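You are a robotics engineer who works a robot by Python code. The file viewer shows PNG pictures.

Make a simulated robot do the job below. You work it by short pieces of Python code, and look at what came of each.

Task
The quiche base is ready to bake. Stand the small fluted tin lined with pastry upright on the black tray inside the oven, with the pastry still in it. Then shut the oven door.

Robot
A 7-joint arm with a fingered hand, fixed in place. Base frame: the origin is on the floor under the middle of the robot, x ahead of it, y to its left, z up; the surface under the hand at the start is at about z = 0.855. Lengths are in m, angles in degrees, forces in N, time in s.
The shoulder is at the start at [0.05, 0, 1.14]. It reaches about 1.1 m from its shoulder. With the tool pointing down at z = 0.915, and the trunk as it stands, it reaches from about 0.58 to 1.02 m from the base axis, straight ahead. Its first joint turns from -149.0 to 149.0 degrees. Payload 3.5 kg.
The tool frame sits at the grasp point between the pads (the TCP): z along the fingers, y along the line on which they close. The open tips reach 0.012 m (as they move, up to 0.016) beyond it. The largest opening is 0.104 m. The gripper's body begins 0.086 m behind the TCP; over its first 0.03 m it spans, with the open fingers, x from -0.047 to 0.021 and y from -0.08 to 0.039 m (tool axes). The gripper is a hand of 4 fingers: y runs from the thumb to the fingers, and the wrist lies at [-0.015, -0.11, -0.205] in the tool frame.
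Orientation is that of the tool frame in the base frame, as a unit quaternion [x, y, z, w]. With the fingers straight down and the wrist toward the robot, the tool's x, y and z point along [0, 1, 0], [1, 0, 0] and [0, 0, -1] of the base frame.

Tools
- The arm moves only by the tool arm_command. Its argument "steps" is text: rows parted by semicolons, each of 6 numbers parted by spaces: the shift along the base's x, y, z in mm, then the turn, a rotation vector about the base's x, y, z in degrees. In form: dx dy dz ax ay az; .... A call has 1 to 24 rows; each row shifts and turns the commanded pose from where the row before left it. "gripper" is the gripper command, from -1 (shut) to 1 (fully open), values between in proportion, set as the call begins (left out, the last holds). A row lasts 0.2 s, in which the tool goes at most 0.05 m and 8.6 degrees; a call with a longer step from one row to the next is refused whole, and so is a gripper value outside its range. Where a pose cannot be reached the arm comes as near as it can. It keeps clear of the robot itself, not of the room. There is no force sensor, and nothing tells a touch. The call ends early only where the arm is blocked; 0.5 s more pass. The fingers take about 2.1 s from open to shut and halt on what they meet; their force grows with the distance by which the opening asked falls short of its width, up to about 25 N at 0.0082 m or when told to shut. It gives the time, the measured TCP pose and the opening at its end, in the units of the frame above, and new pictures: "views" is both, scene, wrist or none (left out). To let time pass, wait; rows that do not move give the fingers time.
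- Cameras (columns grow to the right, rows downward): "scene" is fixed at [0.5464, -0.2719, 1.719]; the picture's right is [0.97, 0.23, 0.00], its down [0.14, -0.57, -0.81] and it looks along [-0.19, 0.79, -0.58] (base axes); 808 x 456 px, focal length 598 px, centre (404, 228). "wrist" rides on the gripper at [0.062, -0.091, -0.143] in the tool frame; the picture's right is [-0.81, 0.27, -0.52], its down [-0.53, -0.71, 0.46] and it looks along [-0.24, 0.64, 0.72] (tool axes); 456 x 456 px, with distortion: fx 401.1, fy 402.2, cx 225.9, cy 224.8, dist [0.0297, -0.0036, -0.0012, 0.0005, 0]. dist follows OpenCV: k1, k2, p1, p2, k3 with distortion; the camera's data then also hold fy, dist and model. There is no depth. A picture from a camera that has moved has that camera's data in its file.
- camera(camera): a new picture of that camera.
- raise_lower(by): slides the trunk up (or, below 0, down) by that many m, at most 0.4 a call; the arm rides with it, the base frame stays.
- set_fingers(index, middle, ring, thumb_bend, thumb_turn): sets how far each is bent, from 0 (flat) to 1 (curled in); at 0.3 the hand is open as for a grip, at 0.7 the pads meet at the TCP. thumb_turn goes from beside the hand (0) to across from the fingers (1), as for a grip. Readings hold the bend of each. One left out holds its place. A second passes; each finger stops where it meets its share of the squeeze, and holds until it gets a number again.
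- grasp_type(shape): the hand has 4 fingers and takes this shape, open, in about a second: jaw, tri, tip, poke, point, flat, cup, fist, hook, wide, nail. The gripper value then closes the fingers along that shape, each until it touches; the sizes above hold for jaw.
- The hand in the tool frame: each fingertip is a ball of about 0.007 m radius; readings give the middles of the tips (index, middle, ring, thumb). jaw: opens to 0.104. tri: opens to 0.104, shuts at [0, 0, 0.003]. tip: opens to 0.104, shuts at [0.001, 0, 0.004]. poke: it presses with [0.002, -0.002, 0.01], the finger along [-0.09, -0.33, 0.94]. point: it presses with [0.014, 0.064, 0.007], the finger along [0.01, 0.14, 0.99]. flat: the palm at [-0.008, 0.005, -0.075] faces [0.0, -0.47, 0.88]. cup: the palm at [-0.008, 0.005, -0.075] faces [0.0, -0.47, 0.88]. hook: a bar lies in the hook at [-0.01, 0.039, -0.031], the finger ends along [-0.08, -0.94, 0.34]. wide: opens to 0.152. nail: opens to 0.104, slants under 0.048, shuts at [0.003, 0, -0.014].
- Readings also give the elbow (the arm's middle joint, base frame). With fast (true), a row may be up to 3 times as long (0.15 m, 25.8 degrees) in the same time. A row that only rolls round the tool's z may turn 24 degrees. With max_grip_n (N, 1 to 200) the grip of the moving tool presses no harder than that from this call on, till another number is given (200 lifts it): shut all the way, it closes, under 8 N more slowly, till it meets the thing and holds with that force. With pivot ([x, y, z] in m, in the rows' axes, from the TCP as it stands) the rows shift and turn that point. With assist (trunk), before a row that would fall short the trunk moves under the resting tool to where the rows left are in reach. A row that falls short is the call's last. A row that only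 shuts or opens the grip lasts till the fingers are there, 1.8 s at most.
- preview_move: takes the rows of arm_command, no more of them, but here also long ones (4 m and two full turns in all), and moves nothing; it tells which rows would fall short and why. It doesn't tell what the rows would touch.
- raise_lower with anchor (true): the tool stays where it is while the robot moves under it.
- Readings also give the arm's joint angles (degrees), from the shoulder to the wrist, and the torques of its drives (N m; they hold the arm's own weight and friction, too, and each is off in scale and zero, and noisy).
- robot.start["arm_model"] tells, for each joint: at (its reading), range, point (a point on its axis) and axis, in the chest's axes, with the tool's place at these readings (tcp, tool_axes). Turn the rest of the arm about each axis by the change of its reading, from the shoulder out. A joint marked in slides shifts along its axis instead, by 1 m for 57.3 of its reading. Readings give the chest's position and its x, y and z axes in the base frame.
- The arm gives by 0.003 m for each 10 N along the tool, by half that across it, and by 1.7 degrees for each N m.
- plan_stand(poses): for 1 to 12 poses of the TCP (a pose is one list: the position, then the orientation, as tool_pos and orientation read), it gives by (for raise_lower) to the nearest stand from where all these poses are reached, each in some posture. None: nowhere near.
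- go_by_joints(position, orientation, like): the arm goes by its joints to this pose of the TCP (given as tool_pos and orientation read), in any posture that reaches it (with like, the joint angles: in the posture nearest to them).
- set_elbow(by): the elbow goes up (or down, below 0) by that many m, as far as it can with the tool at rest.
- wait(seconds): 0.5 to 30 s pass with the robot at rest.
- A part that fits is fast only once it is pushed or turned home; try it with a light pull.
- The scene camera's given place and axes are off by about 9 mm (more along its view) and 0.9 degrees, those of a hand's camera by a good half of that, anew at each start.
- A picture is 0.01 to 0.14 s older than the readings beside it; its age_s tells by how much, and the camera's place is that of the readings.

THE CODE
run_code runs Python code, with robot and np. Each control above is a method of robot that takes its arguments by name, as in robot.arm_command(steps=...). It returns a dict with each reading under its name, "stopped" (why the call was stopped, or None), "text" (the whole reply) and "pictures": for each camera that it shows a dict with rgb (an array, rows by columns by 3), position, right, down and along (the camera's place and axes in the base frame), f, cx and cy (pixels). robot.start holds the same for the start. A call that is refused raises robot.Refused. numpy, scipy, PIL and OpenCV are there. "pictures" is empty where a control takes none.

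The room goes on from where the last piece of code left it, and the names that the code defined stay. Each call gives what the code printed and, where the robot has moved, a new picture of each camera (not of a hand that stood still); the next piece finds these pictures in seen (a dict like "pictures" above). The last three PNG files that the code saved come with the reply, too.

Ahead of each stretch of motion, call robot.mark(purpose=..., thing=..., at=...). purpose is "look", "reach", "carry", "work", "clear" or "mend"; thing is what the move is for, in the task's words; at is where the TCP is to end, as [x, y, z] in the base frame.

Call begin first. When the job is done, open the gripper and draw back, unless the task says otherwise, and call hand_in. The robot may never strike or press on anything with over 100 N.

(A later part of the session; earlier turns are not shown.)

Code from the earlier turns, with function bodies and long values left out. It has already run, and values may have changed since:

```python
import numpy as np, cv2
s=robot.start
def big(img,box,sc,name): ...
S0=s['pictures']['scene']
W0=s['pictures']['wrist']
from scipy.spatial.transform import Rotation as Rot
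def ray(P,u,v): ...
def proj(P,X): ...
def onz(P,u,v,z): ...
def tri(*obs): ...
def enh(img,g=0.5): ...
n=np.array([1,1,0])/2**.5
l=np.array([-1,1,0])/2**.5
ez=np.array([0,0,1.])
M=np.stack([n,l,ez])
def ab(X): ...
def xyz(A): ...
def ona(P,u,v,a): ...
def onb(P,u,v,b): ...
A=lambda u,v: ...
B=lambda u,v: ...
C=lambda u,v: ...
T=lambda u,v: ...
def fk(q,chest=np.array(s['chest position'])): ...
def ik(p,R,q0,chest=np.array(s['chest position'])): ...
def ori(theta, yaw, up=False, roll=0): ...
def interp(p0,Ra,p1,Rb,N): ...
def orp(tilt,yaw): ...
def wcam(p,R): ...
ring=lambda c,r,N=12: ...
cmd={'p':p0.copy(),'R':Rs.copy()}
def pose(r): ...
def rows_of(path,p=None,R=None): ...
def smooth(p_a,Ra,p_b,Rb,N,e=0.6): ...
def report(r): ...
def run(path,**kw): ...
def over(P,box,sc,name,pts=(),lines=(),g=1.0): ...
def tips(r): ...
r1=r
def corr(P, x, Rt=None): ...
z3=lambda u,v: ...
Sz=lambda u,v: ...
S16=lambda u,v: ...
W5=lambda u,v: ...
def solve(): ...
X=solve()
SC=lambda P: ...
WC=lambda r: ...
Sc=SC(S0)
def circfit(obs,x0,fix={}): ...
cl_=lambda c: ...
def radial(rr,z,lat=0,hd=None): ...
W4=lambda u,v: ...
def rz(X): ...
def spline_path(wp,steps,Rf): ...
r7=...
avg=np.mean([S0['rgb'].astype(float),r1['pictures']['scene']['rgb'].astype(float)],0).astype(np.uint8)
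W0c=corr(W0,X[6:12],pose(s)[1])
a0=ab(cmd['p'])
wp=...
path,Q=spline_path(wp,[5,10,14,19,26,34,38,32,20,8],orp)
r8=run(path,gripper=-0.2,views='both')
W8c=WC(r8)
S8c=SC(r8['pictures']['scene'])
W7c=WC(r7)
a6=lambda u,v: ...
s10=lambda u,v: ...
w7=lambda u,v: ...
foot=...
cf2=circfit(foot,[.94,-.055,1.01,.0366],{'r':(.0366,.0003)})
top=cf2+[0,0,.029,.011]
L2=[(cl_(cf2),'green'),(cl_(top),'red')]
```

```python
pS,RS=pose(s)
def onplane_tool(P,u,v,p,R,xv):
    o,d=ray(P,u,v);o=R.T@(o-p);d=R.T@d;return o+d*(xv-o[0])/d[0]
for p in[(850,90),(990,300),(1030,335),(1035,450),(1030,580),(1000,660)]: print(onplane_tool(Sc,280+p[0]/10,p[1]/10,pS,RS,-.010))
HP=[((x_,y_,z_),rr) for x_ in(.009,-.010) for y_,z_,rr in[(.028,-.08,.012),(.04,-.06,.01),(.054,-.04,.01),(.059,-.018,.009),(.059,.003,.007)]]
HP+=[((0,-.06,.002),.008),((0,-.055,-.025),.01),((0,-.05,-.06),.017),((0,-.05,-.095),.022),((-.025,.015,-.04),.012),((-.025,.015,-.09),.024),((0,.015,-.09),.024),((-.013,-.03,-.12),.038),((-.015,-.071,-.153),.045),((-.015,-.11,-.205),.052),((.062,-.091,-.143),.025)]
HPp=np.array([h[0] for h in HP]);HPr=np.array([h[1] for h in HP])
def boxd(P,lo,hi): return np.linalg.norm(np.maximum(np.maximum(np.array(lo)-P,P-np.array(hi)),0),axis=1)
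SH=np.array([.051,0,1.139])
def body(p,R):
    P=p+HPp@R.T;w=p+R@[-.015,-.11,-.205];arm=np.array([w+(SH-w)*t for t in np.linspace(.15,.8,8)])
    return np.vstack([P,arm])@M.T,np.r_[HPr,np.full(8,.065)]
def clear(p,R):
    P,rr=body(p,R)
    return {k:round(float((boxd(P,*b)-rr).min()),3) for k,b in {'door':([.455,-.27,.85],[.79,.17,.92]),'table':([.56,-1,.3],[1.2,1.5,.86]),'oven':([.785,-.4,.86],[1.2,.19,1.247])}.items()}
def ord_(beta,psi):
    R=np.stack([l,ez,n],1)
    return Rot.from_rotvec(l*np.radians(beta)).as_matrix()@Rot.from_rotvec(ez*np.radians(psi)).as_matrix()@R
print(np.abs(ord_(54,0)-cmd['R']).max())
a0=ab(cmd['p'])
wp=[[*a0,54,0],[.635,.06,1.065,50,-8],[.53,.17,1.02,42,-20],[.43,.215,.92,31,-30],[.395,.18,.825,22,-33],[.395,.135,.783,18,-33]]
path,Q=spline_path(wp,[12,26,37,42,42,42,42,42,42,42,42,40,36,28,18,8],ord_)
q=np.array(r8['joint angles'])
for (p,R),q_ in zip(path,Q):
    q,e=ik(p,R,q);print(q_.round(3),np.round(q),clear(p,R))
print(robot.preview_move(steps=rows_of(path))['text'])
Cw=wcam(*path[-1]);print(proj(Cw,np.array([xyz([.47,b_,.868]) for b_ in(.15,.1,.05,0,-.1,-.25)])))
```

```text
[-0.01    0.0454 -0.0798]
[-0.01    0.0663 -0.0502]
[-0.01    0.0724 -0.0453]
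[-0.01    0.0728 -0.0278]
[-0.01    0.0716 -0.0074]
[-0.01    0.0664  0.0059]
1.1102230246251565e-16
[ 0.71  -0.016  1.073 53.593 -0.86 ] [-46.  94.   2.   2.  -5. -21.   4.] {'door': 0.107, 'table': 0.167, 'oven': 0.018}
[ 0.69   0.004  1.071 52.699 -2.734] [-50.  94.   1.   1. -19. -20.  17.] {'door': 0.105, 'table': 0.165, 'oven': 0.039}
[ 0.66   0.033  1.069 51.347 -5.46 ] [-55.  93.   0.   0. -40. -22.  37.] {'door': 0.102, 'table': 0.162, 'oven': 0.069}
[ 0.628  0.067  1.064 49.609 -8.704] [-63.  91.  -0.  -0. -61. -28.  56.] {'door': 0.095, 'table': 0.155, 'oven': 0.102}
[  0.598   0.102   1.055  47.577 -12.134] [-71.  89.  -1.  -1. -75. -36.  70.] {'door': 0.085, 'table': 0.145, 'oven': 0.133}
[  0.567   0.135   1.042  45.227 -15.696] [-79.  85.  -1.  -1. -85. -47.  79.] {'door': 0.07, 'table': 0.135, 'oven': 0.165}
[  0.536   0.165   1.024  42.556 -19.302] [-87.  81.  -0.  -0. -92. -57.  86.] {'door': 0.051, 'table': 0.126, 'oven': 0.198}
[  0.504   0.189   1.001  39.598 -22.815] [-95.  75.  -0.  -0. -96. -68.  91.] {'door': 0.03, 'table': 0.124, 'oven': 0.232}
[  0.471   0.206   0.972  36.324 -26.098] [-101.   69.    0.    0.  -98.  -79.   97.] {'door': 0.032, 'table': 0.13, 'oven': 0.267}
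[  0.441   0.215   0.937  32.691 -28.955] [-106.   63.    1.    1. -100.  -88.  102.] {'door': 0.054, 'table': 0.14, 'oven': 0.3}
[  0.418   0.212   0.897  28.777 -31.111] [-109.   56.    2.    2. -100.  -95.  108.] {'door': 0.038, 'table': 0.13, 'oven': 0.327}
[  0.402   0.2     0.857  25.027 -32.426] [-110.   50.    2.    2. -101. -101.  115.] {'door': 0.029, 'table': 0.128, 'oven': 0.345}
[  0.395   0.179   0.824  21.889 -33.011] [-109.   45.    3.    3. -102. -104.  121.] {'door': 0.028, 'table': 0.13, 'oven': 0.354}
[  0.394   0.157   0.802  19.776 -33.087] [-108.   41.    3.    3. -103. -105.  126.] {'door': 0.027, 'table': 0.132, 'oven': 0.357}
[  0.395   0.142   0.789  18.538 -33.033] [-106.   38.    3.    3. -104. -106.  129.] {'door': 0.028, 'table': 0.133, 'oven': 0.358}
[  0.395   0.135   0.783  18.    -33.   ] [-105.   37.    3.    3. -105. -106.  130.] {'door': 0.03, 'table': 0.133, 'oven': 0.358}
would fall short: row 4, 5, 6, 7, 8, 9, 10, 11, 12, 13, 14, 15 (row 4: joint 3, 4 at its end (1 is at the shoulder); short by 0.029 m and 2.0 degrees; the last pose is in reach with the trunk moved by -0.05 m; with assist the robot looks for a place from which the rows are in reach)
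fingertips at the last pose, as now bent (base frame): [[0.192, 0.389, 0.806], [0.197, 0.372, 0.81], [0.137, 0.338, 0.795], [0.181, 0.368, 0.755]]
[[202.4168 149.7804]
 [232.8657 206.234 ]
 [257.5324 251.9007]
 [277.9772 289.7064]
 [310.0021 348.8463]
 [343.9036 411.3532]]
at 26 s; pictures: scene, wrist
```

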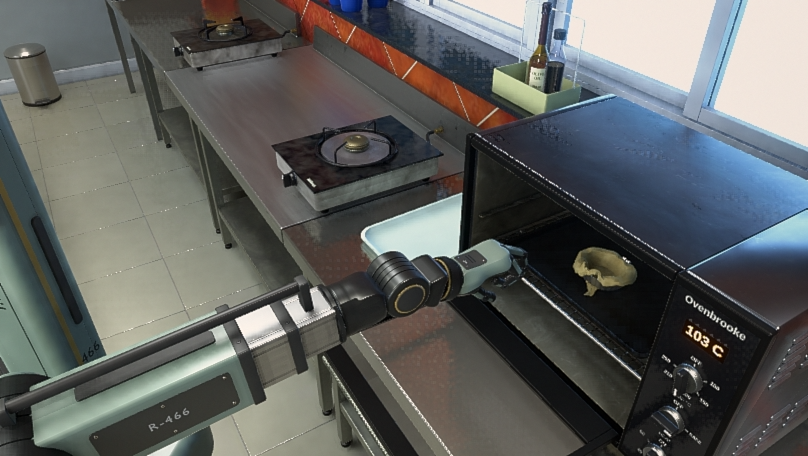

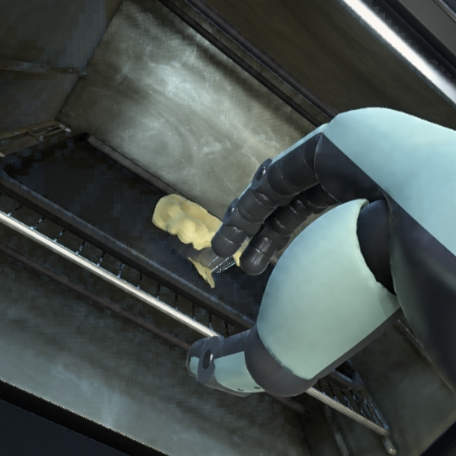

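```python
HP=[((x_,y_,z_),rr) for x_ in(.009,-.010) for y_,z_,rr in[(.036,-.076,.011),(.048,-.06,.01),(.061,-.043,.011),(.063,-.018,.009),(.059,.003,.007)]]+HP[10:]
HPp=np.array([h[0] for h in HP]);HPr=np.array([h[1] for h in HP])
a0=ab(cmd['p'])
wp=[[*a0,36,0],[.645,.075,1.062,39,-13],[.545,.185,1.02,44,-28],[.44,.235,.925,50,-38],[.405,.205,.82,54,-40],[.415,.155,.757,55,-40]]
pathD,Q=spline_path(wp,[12,26,38,44,44,44,44,44,44,44,44,42,38,29,18,8],orp)
q=np.array(r8['joint angles'])
for (p,R),q_ in zip(pathD,Q):
    q,e=ik(p,R,q);print(q_.round(3),np.round(q,1),clear(p,R))
print(robot.preview_move(steps=rows_of(pathD))['text'])
Cw=wcam(*pathD[-1]);print(proj(Cw,np.array([xyz([.47,b_,.868]) for b_ in(.15,.1,.05,0,-.1,-.25)])))
for z_ in(.2,.3,.4,.5): print(z_,ab(onz(Sc,212,440,z_)),ab(onz(Sc,190,392,z_)))
```

```text
[ 0.712 -0.014  1.072 36.302 -1.403] [-46.4  94.    1.9   1.9  -7.7 -20.9   7.9] {'door': 0.107, 'table': 0.167, 'oven': 0.016}
[ 0.695  0.009  1.07  36.962 -4.443] [-50.9  93.6   1.4   1.4 -27.3 -22.2  28.4] {'door': 0.105, 'table': 0.165, 'oven': 0.034}
[ 0.669  0.043  1.067 37.971 -8.873] [-58.   92.8   0.9   0.9 -50.  -28.   52.3] {'door': 0.1, 'table': 0.16, 'oven': 0.06}
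[  0.639   0.082   1.061  39.258 -13.965] [-66.7  91.3   0.6   0.6 -65.7 -38.4  69.6] {'door': 0.093, 'table': 0.153, 'oven': 0.09}
[  0.609   0.12    1.051  40.716 -18.965] [-75.4  89.3   0.6   0.6 -74.6 -50.3  80.5] {'door': 0.083, 'table': 0.143, 'oven': 0.122}
[  0.577   0.156   1.038  42.337 -23.767] [-83.5  86.6   0.8   0.8 -79.8 -62.2  88.1] {'door': 0.068, 'table': 0.129, 'oven': 0.155}
[  0.543   0.186   1.019  44.09  -28.211] [-90.8  83.4   1.2   1.2 -82.7 -73.3  94.2] {'door': 0.058, 'table': 0.12, 'oven': 0.191}
[  0.508   0.211   0.995  45.934 -32.137] [-97.2  79.6   1.6   1.6 -84.1 -83.2  99.6] {'door': 0.061, 'table': 0.117, 'oven': 0.229}
[  0.472   0.228   0.965  47.876 -35.442] [-102.5   75.2    2.     2.   -84.3  -91.5  104.9] {'door': 0.074, 'table': 0.125, 'oven': 0.267}
[  0.441   0.235   0.927  49.893 -37.9  ] [-106.5   70.     2.4    2.4  -83.9  -97.8  110.6] {'door': 0.053, 'table': 0.13, 'oven': 0.3}
[  0.419   0.23    0.884  51.847 -39.293] [-108.9   64.     2.7    2.7  -83.1 -101.3  116.7] {'door': 0.025, 'table': 0.118, 'oven': 0.324}
[  0.407   0.216   0.84   53.416 -39.881] [-109.5   58.2    3.     3.   -82.7 -102.5  122.5] {'door': 0.022, 'table': 0.114, 'oven': 0.337}
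[  0.405   0.194   0.804  54.364 -40.045] [-108.5   53.2    3.2    3.2  -82.9 -101.6  127.3] {'door': 0.01, 'table': 0.114, 'oven': 0.339}
[  0.41    0.174   0.778  54.762 -40.043] [-106.7   49.7    3.3    3.3  -83.8 -100.1  130.5] {'door': 0.016, 'table': 0.11, 'oven': 0.337}
[  0.413   0.161   0.764  54.932 -40.015] [-105.3   47.7    3.4    3.4  -84.5  -98.9  132.4] {'door': 0.022, 'table': 0.106, 'oven': 0.335}
[  0.415   0.155   0.757  55.    -40.   ] [-104.6   46.8    3.5    3.5  -84.9  -98.4  133.3] {'door': 0.027, 'table': 0.104, 'oven': 0.334}
every row is in reach
fingertips at the last pose, as now bent (base frame): [[0.203, 0.413, 0.777], [0.205, 0.395, 0.778], [0.138, 0.373, 0.783], [0.171, 0.401, 0.732]]
[[265.144   82.2003]
 [293.2488 132.9427]
 [313.9682 170.1684]
 [329.9041 198.6933]
 [352.848  239.6017]
 [374.7531 278.4876]]
0.2 [0.2656 0.6205 0.2   ] [0.2576 0.8291 0.2   ]
0.3 [0.2609 0.5416 0.3   ] [0.2534 0.7364 0.3   ]
0.4 [0.2562 0.4626 0.4   ] [0.2492 0.6436 0.4   ]
0.5 [0.2515 0.3836 0.5   ] [0.245  0.5509 0.5   ]
at 26 s; pictures: scene, wrist
```

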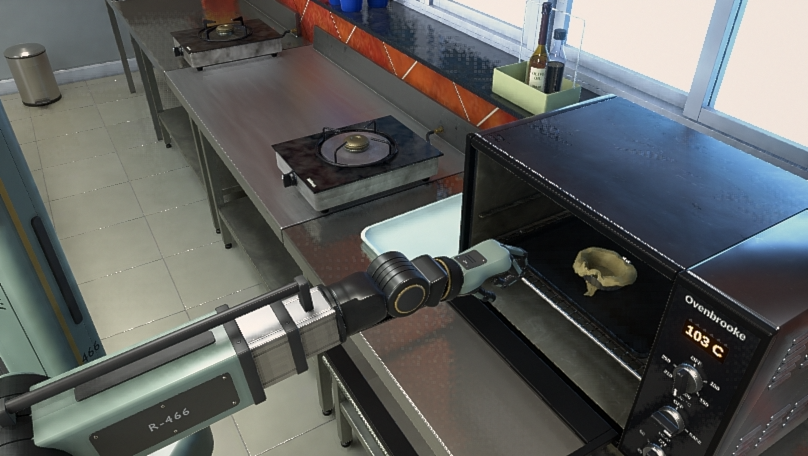

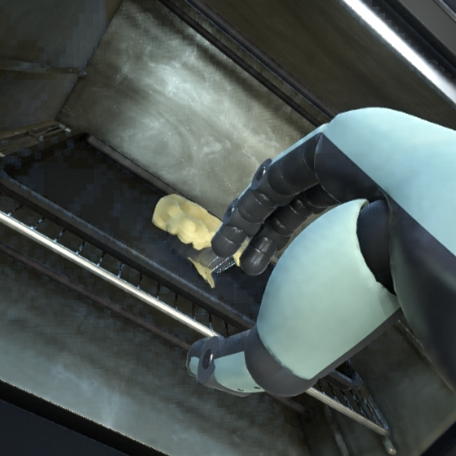

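```python
wp=[[*a0,36,0],[.645,.075,1.062,39,-13],[.545,.188,1.02,44,-28],[.435,.243,.925,50,-37],[.392,.22,.82,54,-39],[.41,.165,.757,55,-40]]
pathD,Q=spline_path(wp,[12,26,38,44,44,44,44,44,44,44,44,44,42,36,27,17,8],orp)
q=np.array(r8['joint angles']);qs=[]
for (p,R) in pathD: q,e=ik(p,R,q);qs.append(q)
print(np.min(qs,0),np.max(qs,0),[clear(p,R)['door'] for p,R in pathD])
robot.mark(purpose='reach',thing='oven door handle',at=list(map(float,xyz([.475,.10,.775]))))
r9=run(pathD,gripper=1,max_grip_n=200,views='both')
W9c=WC(r9);S9c=SC(r9['pictures']['scene'])
big(enh(W9c['rgb'],.6),(0,0,456,456),3,'a.png')
over(S9c,(200,280,400,456),6,'b.png',pts=[(t,.007,'red') for t in tips(r9)],g=.6)
```

```text
[-111.8856   47.3087    0.5793    0.5793  -84.3265 -103.6186    7.4574] [-46.3276  94.0026   3.5811   3.5811  -7.2551 -20.8982 132.9063] [0.107, 0.105, 0.101, 0.094, 0.085, 0.071, 0.061, 0.062, 0.072, 0.072, 0.047, 0.039, 0.039, 0.025, 0.025, 0.027, 0.03]
t 29.4 stopped None tcp ab [0.4103 0.1638 0.7581] err mm [ 1.0588 -0.5864  1.1   ] ang err [ 0.32 -0.04  0.19]
 gap 0.0988 bend [0.3, 0.3, 0.95, 0.33, 0.98] tips [[0.007, 0.0577, 0.003], [-0.0082, 0.0591, 0.0039], [-0.0243, -0.0075, -0.0549], [-0.0003, -0.0591, 0.0021]]
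 q [-105.8, 47.2, 3.6, 3.4, -84.3, -99.1, 133.3] tq [-1.13, 11.9, -26.72, -17.7, -0.78, -0.59, 0.27] chest [-0.0002, 0.0015, 1.1384]
at 30 s; pictures: scene, wrist, a.png, b.png
```

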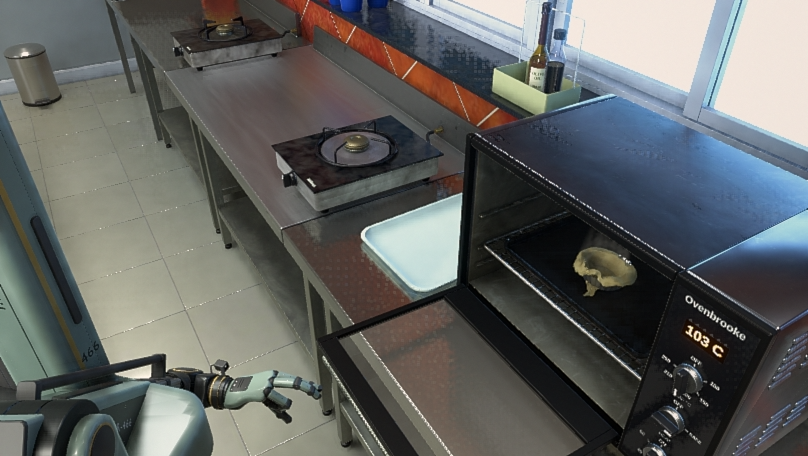

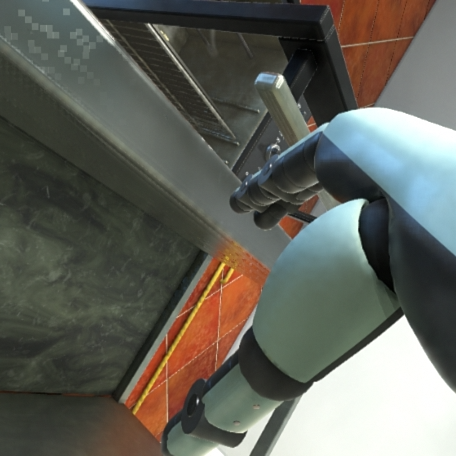

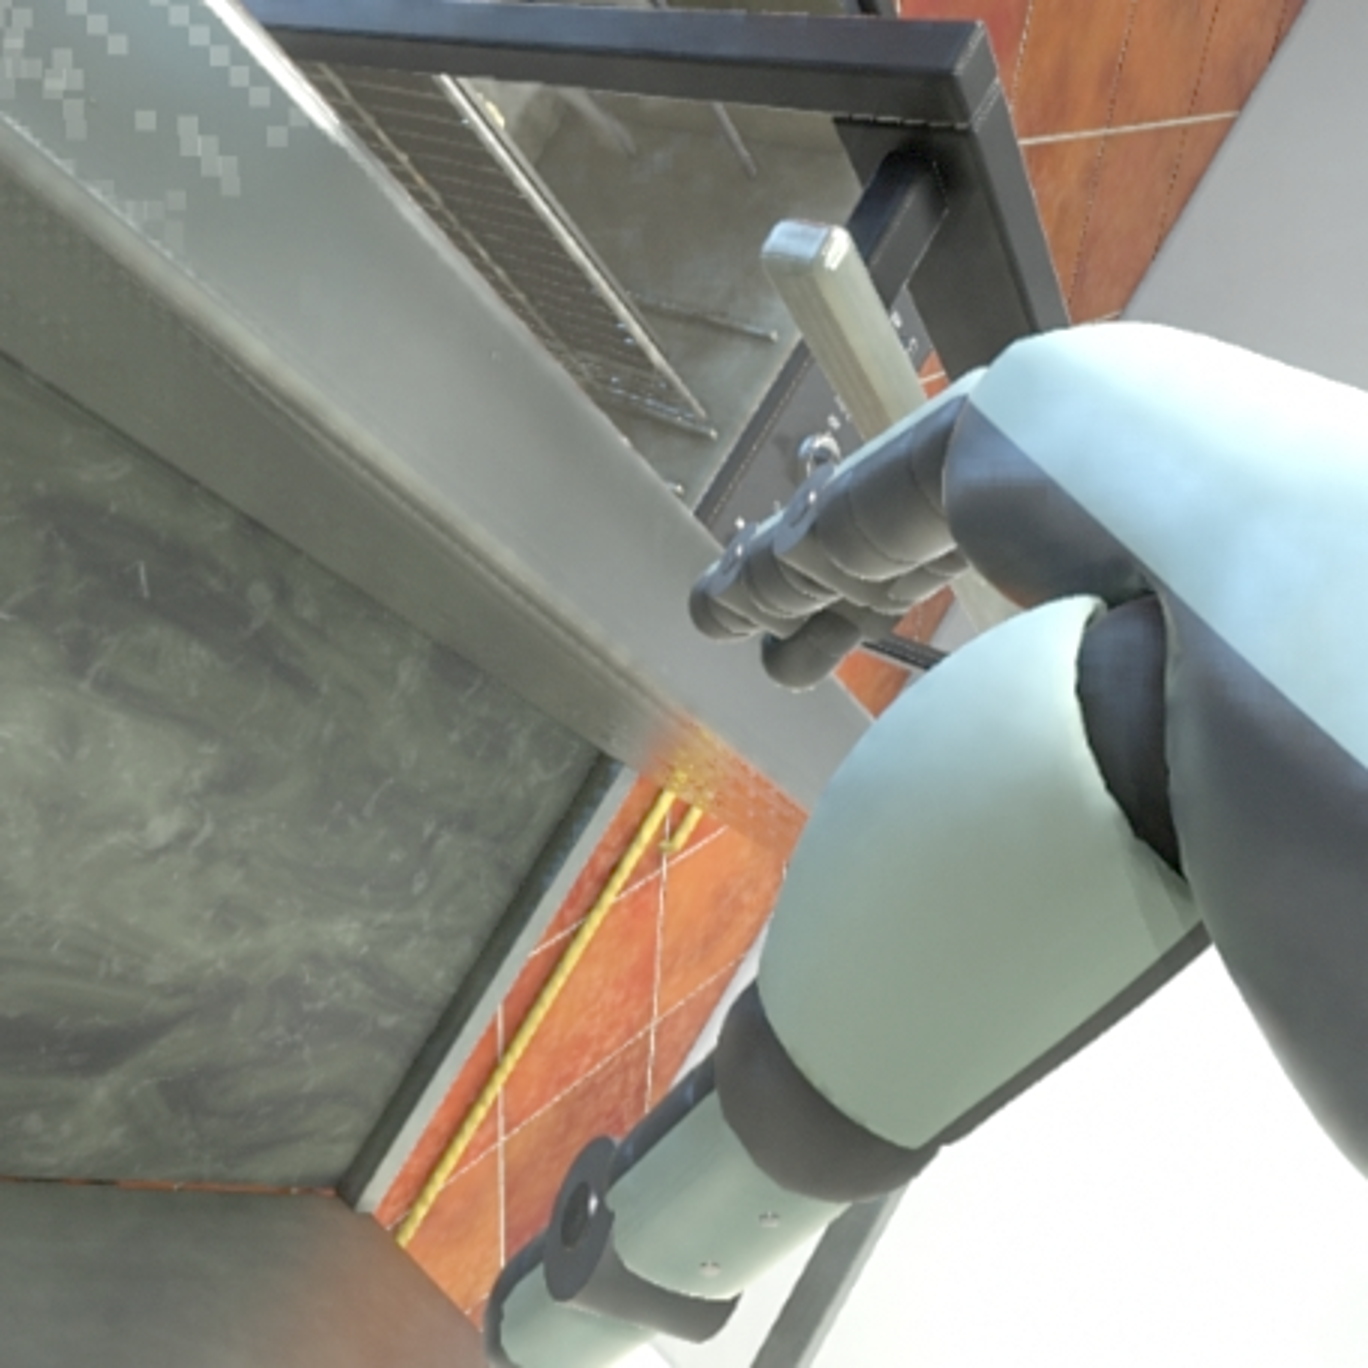

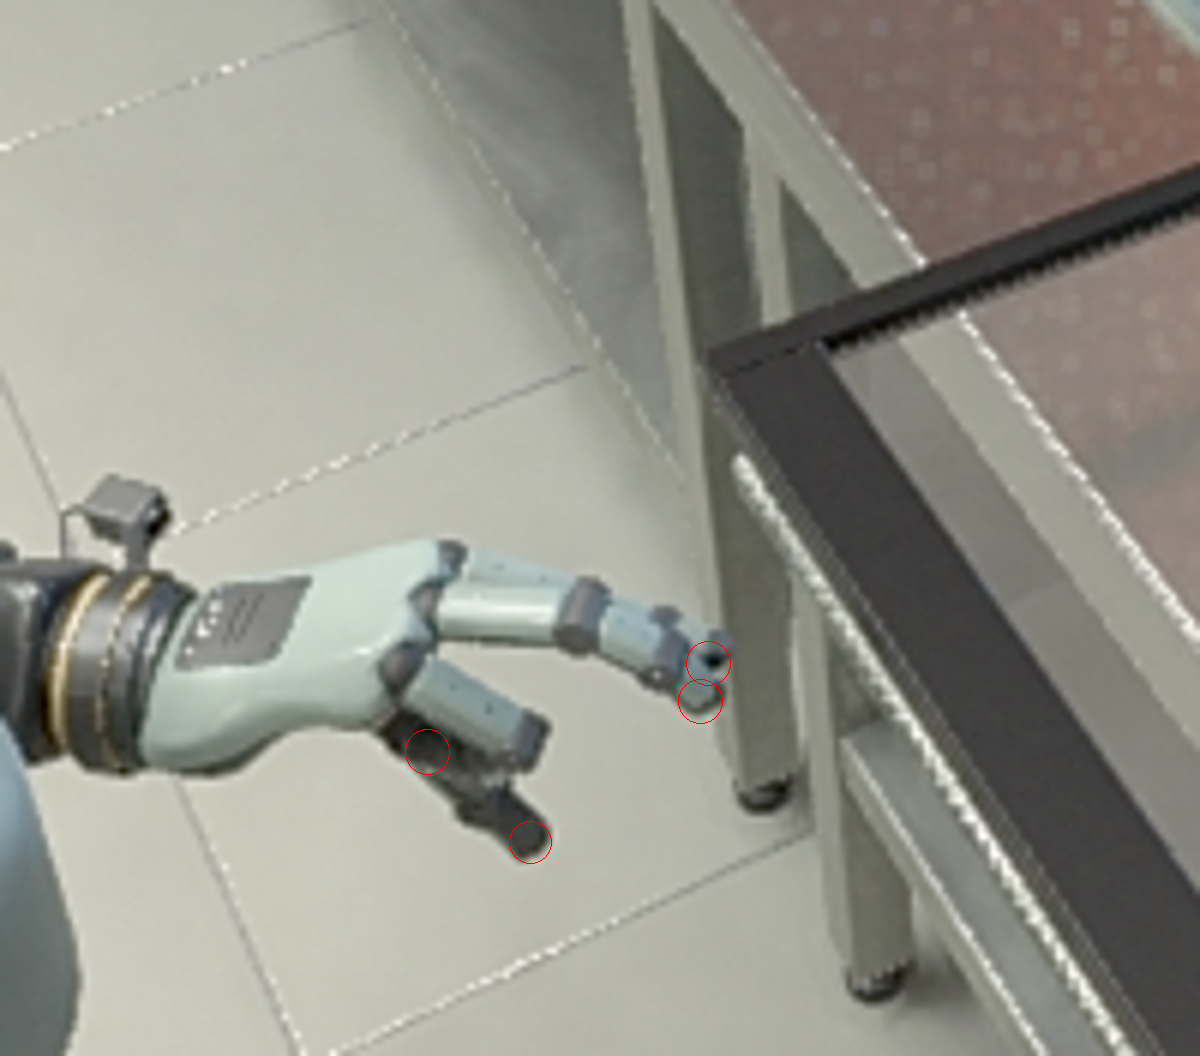

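```python
s6=lambda u,v:(200+u/6,280+v/6)
for k,a_,b_ in [('door top corner',(703,356),(982,22)),('bar top-front corner',(740,455),(845,228))]:
    Xp,e=tri((S9c,*s6(*a_)),(W9c,*z3(*b_)));print(k,ab(Xp),e)
for k,p in {'door top corner':(982,22),'door bot corner':(955,72),'door top far':(260,-2),'door bot far':(275,30)}.items(): print(k,[ab(onb(W9c,*z3(*p),b_)) for b_ in(.16,.165)])
for k,p in {'bar top front':(845,228),'bar top back':(780,218),'bar bot back':(760,258),'bar bot front':(822,268),'center':(802,243)}.items(): print(k,[ab(onb(W9c,*z3(*p),b_)) for b_ in(.14,.15)])
for k,p in {'post top':(915,155)}.items(): print(k,[ab(onz(W9c,*z3(*p),z_)) for z_ in(.895,.9)])
print([ab(t) for t in tips(r9)])
P9,R9=pose(r9)
for k,p in {'PIP mid':(578,620),'DIP mid':(660,662),'MCP':(425,605)}.items(): print(k,onplane_tool(S9c,*s6(*p),P9,R9,-.01))
```

```text
door top corner [0.4566 0.1582 0.9219] [0.0012, 0.0012]
bar top-front corner [0.4628 0.1538 0.8785] [0.0016, 0.0016]
door top corner [array([0.4543, 0.16  , 0.9185]), array([0.4501, 0.165 , 0.9137])]
door bot corner [array([0.4535, 0.16  , 0.9074]), array([0.4494, 0.165 , 0.9029])]
door top far [array([0.6926, 0.16  , 0.9095]), array([0.6809, 0.165 , 0.9049])]
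door bot far [array([0.6741, 0.16  , 0.8993]), array([0.663 , 0.165 , 0.8951])]
bar top front [array([0.4731, 0.14  , 0.886 ]), array([0.4647, 0.15  , 0.8793])]
bar top back [array([0.4897, 0.14  , 0.8855]), array([0.4804, 0.15  , 0.8787])]
bar bot back [array([0.4885, 0.14  , 0.8755]), array([0.4793, 0.15  , 0.8693])]
bar bot front [array([0.4728, 0.14  , 0.8763]), array([0.4644, 0.15  , 0.87  ])]
center [array([0.4808, 0.14  , 0.8808]), array([0.472 , 0.15  , 0.8743])]
post top [array([0.4573, 0.1527, 0.895 ]), array([0.4624, 0.1463, 0.9   ])]
[array([0.4419, 0.1463, 0.8037]), array([0.4334, 0.1336, 0.8043]), array([0.3568, 0.1766, 0.7833]), array([0.3856, 0.1844, 0.7084])]
PIP mid [-0.01    0.0671 -0.045 ]
DIP mid [-0.01    0.0687 -0.016 ]
MCP [-0.01    0.0373 -0.0844]
at 30 s; pictures: none, as the robot has not moved
```

```python
H=np.array([.785,.900]);BAR=np.array([.471,.874])
def rot2(D): c,s_=np.cos(np.radians(D)),np.sin(np.radians(D));return np.array([[c,s_],[-s_,c]])
def seg(a_,b_,r_,N=8): return [(np.array(a_)+(np.array(b_)-np.array(a_))*t,r_) for t in np.linspace(0,1,N)]
PIP=np.array([-.01,.065,-.045])
FP=seg((-.01,.037,-.084),PIP,.008)+[(PIP,.0092)]+seg(PIP,(-.01,.066,-.016),.0075)+seg((-.01,.066,-.016),(-.008,.059,.004),.007)
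FP+=seg((.012,.036,-.078),(.011,.061,-.042),.008)+seg((.011,.061,-.042),(.009,.063,-.015),.0075)+seg((.009,.063,-.015),(.007,.058,.003),.007)
FPp=np.array([f[0] for f in FP]);FPr=np.array([f[1] for f in FP])
def indoor(P,D):
    q_=(P[:,[0,2]]-H)@rot2(D)+H; return np.stack([q_[:,0],P[:,1],q_[:,1]],1)
def bar_d(p,R,D):
    P=indoor((p+FPp@R.T)@M.T,D); return (boxd(P,[.465,-.25,.871],[.477,.15,.877])-.003-FPr).min()
def door_d(p,R,D):
    P,rr=body(p,R);P=np.vstack([P,(p+FPp@R.T)@M.T]);rr=np.r_[rr,FPr]
    return (boxd(indoor(P,D),[.455,-.27,.903],[.785,.165,.92])-rr).min()
from scipy.optimize import brentq
def push_pose(D,b_=.085):
    u=D/88;g=35*u;psi=-40+15*u;om=np.radians(g-15+60*u)
    R=Rot.from_rotvec(l*np.radians(g)).as_matrix()@orp(55,psi)
    c=H+rot2(D)@(BAR-H)
    pp=lambda d:xyz([c[0]-d*np.sin(om),b_,c[1]-d*np.cos(om)])-R@PIP
    d=brentq(lambda d:bar_d(pp(d),R,D),.010,.05);return pp(d),R
pc,Rc=push_pose(0)
a0=ab(cmd['p']);ac=ab(pc)
pre=[a0+(ac-a0)*np.array([w,w,0])+[0,0,(ac[2]-a0[2])*h] for w,h in[(.13,.02),(.42,.1),(.72,.25),(.92,.5),(.99,.85)]]
Ds=[1.2,4,8,13,18.5,24,29.5,35,40.5,46,51.5,57,62.5,67.5,72,75.5,78,79]
pathC=[(xyz(a_),Rc) for a_ in pre]+[push_pose(D) for D in Ds]
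q=np.array(r9['joint angles']);pl=cmd['p']
for (p,R),D in list(zip(pathC,[0]*5+Ds))+[(push_pose(88),88)]:
    q,e=ik(p,R,q);c=clear(p,R);print(D,ab(p).round(3),round(np.linalg.norm(p-pl),3),np.round(q),'bar %.4f door %.3f'%(bar_d(p,R,D),door_d(p,R,D)),c['table'],c['oven']);pl=p
print(robot.preview_move(steps=rows_of(pathC+[push_pose(88)]))['text'])
```

```text
0 [0.419 0.156 0.757] 0.013 [-104.   47.    3.    3.  -85.  -98.  133.] bar 0.0450 door 0.066 0.1 0.33
0 [0.44  0.135 0.759] 0.029 [-100.   47.    3.    3.  -88.  -95.  133.] bar 0.0306 door 0.059 0.08 0.309
0 [0.461 0.113 0.763] 0.031 [-95.  47.   3.   3. -91. -91. 133.] bar 0.0187 door 0.052 0.058 0.288
0 [0.475 0.099 0.768] 0.021 [-92.  47.   3.   3. -94. -89. 133.] bar 0.0114 door 0.046 0.044 0.273
0 [0.48  0.094 0.776] 0.011 [-91.  48.   3.   3. -94. -88. 132.] bar 0.0034 door 0.038 0.039 0.266
1.2 [0.48  0.093 0.786] 0.01 [-91.  49.   3.   3. -94. -88. 131.] bar -0.0000 door 0.035 0.039 0.266
4 [0.477 0.093 0.801] 0.015 [-91.  50.   2.   2. -94. -87. 129.] bar -0.0000 door 0.035 0.041 0.267
8 [0.474 0.093 0.823] 0.022 [-91.  52.   2.   2. -93. -86. 126.] bar -0.0000 door 0.035 0.043 0.268
13 [0.472 0.093 0.85 ] 0.027 [-91.  56.   1.   1. -92. -84. 121.] bar -0.0000 door 0.035 0.053 0.268
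18.5 [0.473 0.093 0.88 ] 0.03 [-91.  60.   0.   0. -90. -82. 116.] bar 0.0000 door 0.035 0.071 0.265
24 [0.477 0.093 0.91 ] 0.03 [-90.  64.  -0.  -0. -89. -80. 109.] bar 0.0000 door 0.035 0.092 0.259
29.5 [0.484 0.093 0.939] 0.03 [-89.  70.  -0.  -0. -87. -77. 103.] bar -0.0000 door 0.034 0.11 0.251
35 [0.493 0.094 0.966] 0.029 [-87.  75.  -1.  -1. -84. -75.  95.] bar -0.0000 door 0.034 0.116 0.24
40.5 [0.505 0.094 0.993] 0.029 [-86.  80.  -1.  -1. -81. -73.  88.] bar -0.0000 door 0.033 0.125 0.226
46 [0.519 0.094 1.018] 0.029 [-84.  85.  -0.  -0. -77. -71.  81.] bar -0.0000 door 0.033 0.137 0.21
51.5 [0.536 0.094 1.042] 0.029 [-82.  90.  -0.  -0. -74. -70.  73.] bar -0.0000 door 0.032 0.152 0.192
57 [0.555 0.094 1.064] 0.029 [-80.  94.   0.   0. -70. -69.  67.] bar -0.0000 door 0.032 0.168 0.172
62.5 [0.576 0.094 1.083] 0.029 [-77.  97.   1.   1. -66. -68.  60.] bar -0.0000 door 0.031 0.184 0.15
67.5 [0.596 0.094 1.099] 0.026 [-76. 100.   2.   2. -62. -68.  55.] bar -0.0000 door 0.030 0.2 0.129
72 [0.615 0.094 1.112] 0.023 [-74. 102.   2.   2. -59. -68.  51.] bar -0.0000 door 0.029 0.214 0.108
75.5 [0.631 0.094 1.121] 0.018 [-73. 103.   3.   3. -56. -68.  48.] bar -0.0000 door 0.028 0.224 0.092
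78 [0.642 0.094 1.126] 0.013 [-72. 104.   3.   3. -55. -68.  46.] bar 0.0000 door 0.027 0.23 0.08
79 [0.647 0.094 1.128] 0.005 [-71. 104.   3.   3. -54. -68.  46.] bar -0.0000 door 0.027 0.233 0.076
88 [0.689 0.094 1.143] 0.045 [-69. 106.   5.   5. -48. -68.  40.] bar 0.0000 door 0.025 0.251 0.032
would fall short: row 11, 12, 13, 14, 15 (row 11: joint 3, 4 at its end (1 is at the shoulder); short by 0.024 m and 2.0 degrees; another posture of the arm reaches the last pose; with assist the robot looks for a place from which the rows are in reach)
fingertips at the last pose, as now bent (base frame): [[0.467, 0.587, 1.161], [0.474, 0.573, 1.164], [0.402, 0.53, 1.196], [0.375, 0.526, 1.12]]
at 34 s; pictures: scene, wrist
```

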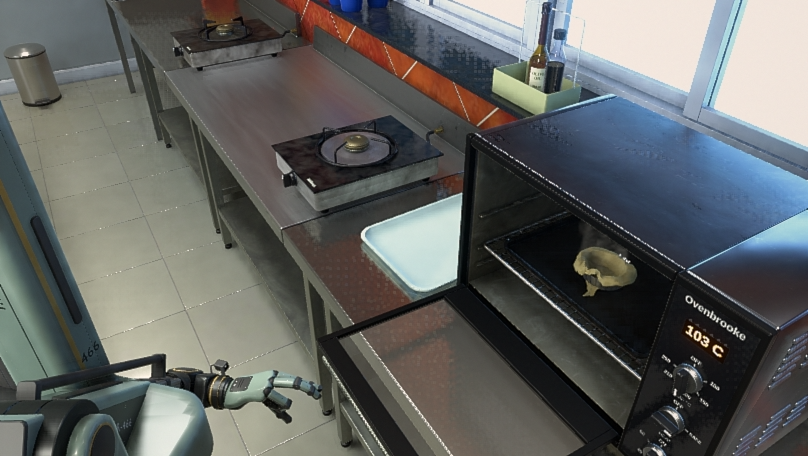

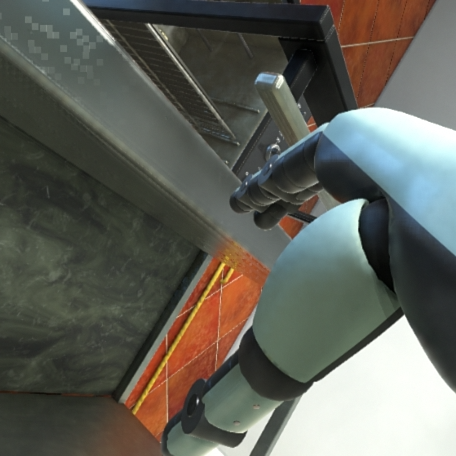

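```python
def push_pose(D,b_=.10):
    u=D/88;g=35*u;psi=-40-7*np.sin(np.pi*u)+8*u*u;om=np.radians(g-15+60*u)
    R=Rot.from_rotvec(l*np.radians(g)).as_matrix()@orp(55,psi)
    c=H+rot2(D)@(BAR-H)
    pp=lambda d:xyz([c[0]-d*np.sin(om),b_,c[1]-d*np.cos(om)])-R@PIP
    d=brentq(lambda d:bar_d(pp(d),R,D),.010,.05);return pp(d),R
pc,Rc=push_pose(0);ac=ab(pc)
pre=[a0+(ac-a0)*np.array([w,w,0])+[0,0,(ac[2]-a0[2])*h] for w,h in[(.13,.02),(.42,.1),(.72,.25),(.92,.5),(.99,.85)]]
pathC=[(xyz(a_),Rc) for a_ in pre]+[push_pose(D) for D in Ds]
q=np.array(r9['joint angles']);qs=[]
for (p,R) in pathC: q,e=ik(p,R,q);qs.append(q)
print(np.min(qs,0),np.max(qs,0),min(door_d(p,R,D) for (p,R),D in zip(pathC,[0]*5+Ds)))
tx=robot.preview_move(steps=rows_of(pathC+[push_pose(88)]))['text'];print(tx)
if tx.startswith('every row') and np.min(qs,0)[2]>.3:
    robot.mark(purpose='work',thing='oven door',at=list(map(float,push_pose(88)[0])))
    r10=run(pathC,views='both')
    W10c=WC(r10);S10c=SC(r10['pictures']['scene'])
    over(S10c,(380,110,720,400),4,'a.png',pts=[(t,.007,'red') for t in tips(r10)],g=.6)
    big(enh(W10c['rgb'],.6),(0,0,456,456),3,'b.png')
```

```text
[-104.233    47.1538    0.953     0.953   -93.2123  -98.1589   51.052 ] [-75.2247 102.038    4.0937   4.0937 -62.4453 -76.6802 132.883 ] 0.026587823784154592
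every row is in reach
fingertips at the last pose, as now bent (base frame): [[0.459, 0.594, 1.16], [0.465, 0.579, 1.165], [0.387, 0.546, 1.195], [0.364, 0.54, 1.118]]
t 38.9 stopped None tcp ab [0.6486 0.1076 1.1286] err mm [ 0.9139 -0.1306  1.0531] ang err [ 0.16 -0.14 -0.02]
 gap 0.0988 bend [0.3, 0.29, 0.95, 0.33, 0.97] tips [[0.007, 0.0577, 0.003], [-0.0081, 0.0601, 0.004], [-0.0243, -0.0075, -0.0549], [-0.0003, -0.0591, 0.0021]]
 q [-74.9, 102.2, 4.2, 3.9, -62.3, -76.4, 51.0] tq [-1.31, 16.89, 8.97, 7.03, -1.06, 0.84, 0.33] chest [0.0001, 0.0018, 1.1384]
at 39 s; pictures: scene, wrist, a.png, b.png
```

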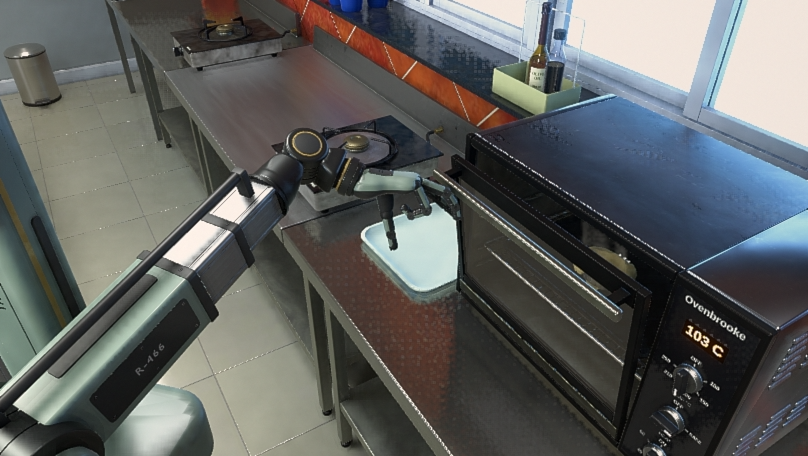

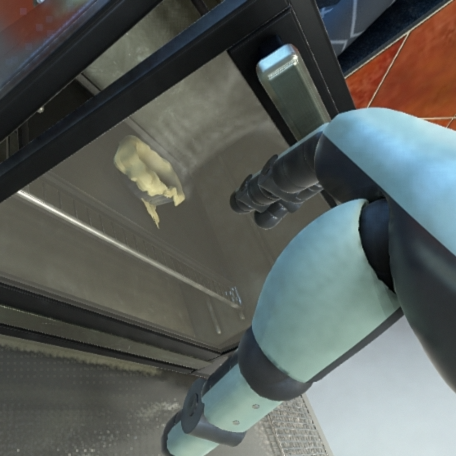

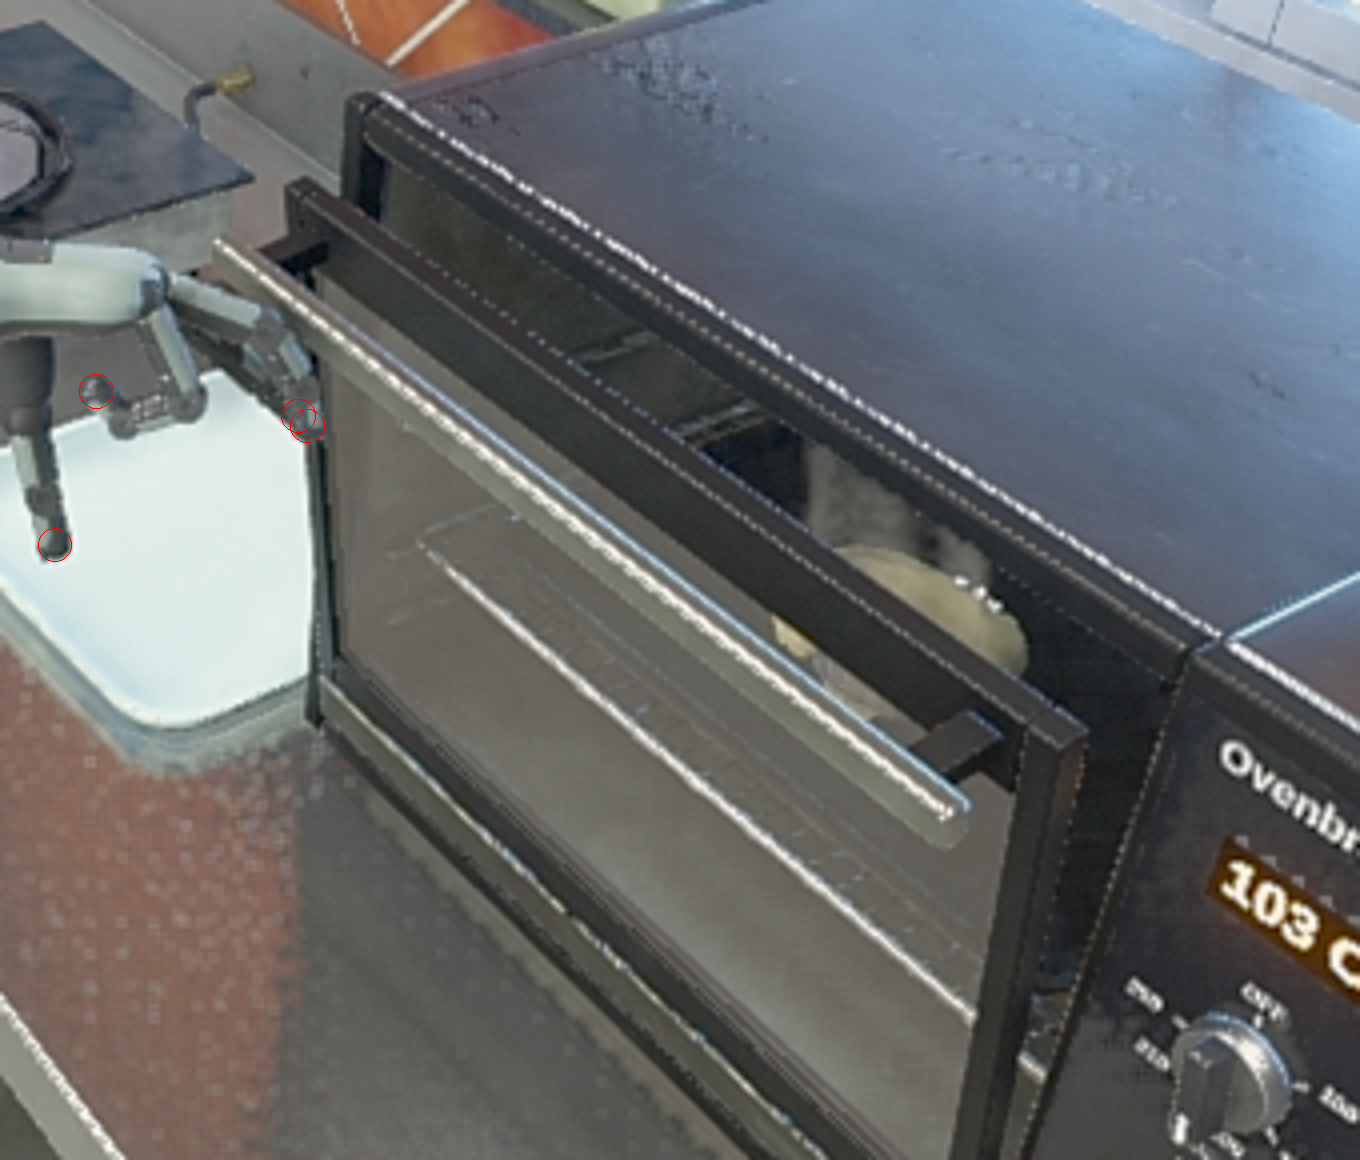

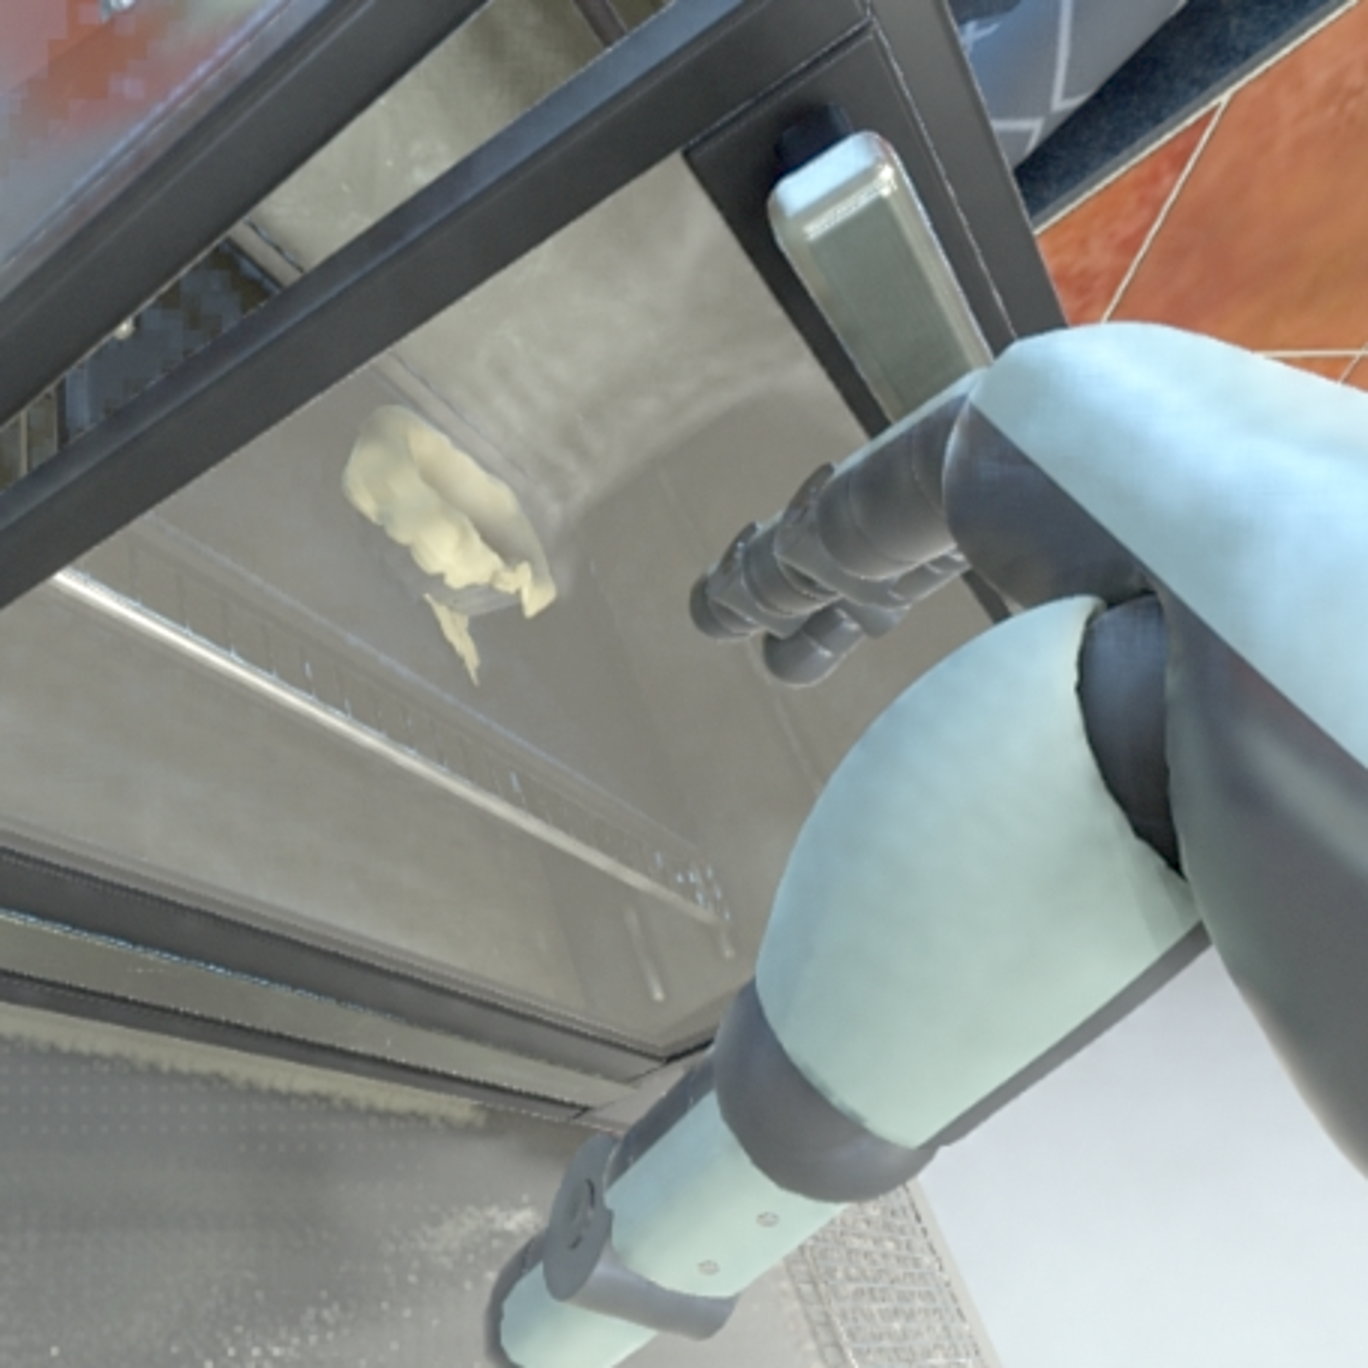

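```python
s4=lambda u,v:(380+u/4,110+v/4)
for k,p,bs in [('door TR inner',(1088,730),(-.262,-.266)),('door TR outer',(1064,750),(-.262,-.266)),('oven open TR',(1172,685),(-.262,-.266)),('oven front top R',(1187,655),(-.266,-.27)),('door TL outer',(286,188),(.158,.162)),('door TL inner',(306,177),(.158,.162)),('oven frame TL',(362,125),(.158,.162)),('oven open TL',(385,158),(.15,.155))]:
    print(k,[ab(onb(S10c,*s4(*p),b_)) for b_ in bs])
Xp,e=tri((S10c,*s4(217,242)),(W10c,*z3(888,175)));print('bar top outer L',ab(Xp),e)
print('model bar',H+rot2(79)@(BAR-H),H+rot2(88)@(BAR-H),'PIP',ab(pose(r10)[0]+pose(r10)[1]@PIP))
for D in(82,85,88,90): print(D,ab(push_pose(D)[0]))
```

```text
door TR inner [array([ 0.7436, -0.262 ,  1.2242]), array([ 0.7366, -0.266 ,  1.2304])]
door TR outer [array([ 0.7341, -0.262 ,  1.2204]), array([ 0.7273, -0.266 ,  1.2267])]
oven open TR [array([ 0.7821, -0.262 ,  1.2253]), array([ 0.7746, -0.266 ,  1.2316])]
oven front top R [array([ 0.7773, -0.266 ,  1.2426]), array([ 0.7698, -0.27  ,  1.2486])]
door TL outer [array([0.7357, 0.158 , 1.2188]), array([0.7386, 0.162 , 1.2161])]
door TL inner [array([0.7461, 0.158 , 1.2213]), array([0.7491, 0.162 , 1.2186])]
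oven frame TL [array([0.7746, 0.158 , 1.2387]), array([0.7777, 0.162 , 1.2361])]
oven open TL [array([0.7822, 0.15  , 1.2242]), array([0.7863, 0.155 , 1.2208])]
bar top outer L [0.6962 0.1515 1.2057] [0.0012, 0.0012]
model bar [0.6996 1.2033] [0.7481 1.2129] PIP [0.6848 0.0992 1.1991]
82 [0.6616 0.1085 1.1332]
85 [0.6754 0.1086 1.1381]
88 [0.6896 0.1087 1.1423]
90 [0.6991 0.1088 1.1446]
at 39 s; pictures: none, as the robot has not moved
```

```python
r11=run([push_pose(D) for D in(80.3,82.5,84.6,86.3,87.5,88.2)],views='both')
W11c=WC(r11);S11c=SC(r11['pictures']['scene'])
over(S11c,(380,110,720,400),4,'a.png',g=.6)
big(enh(W11c['rgb'],.55),(0,0,456,456),3,'b.png')
```

```text
t 41.0 stopped None tcp ab [0.6884 0.1088 1.1443] err mm [-1.5896 -1.4299  1.7743] ang err [ 0.36 -0.59 -0.24]
 gap 0.0976 bend [0.3, 0.34, 0.95, 0.33, 0.97] tips [[0.007, 0.0577, 0.003], [-0.0095, 0.0532, 0.0054], [-0.0243, -0.0075, -0.0549], [-0.0003, -0.0591, 0.0021]]
 q [-71.7, 104.2, 5.2, 5.0, -56.1, -73.8, 44.7] tq [1.1, 18.83, 20.28, 17.19, -1.49, 2.82, 0.2] chest [-0.0007, 0.0004, 1.1386]
at 42 s; pictures: scene, wrist, a.png, b.png
```

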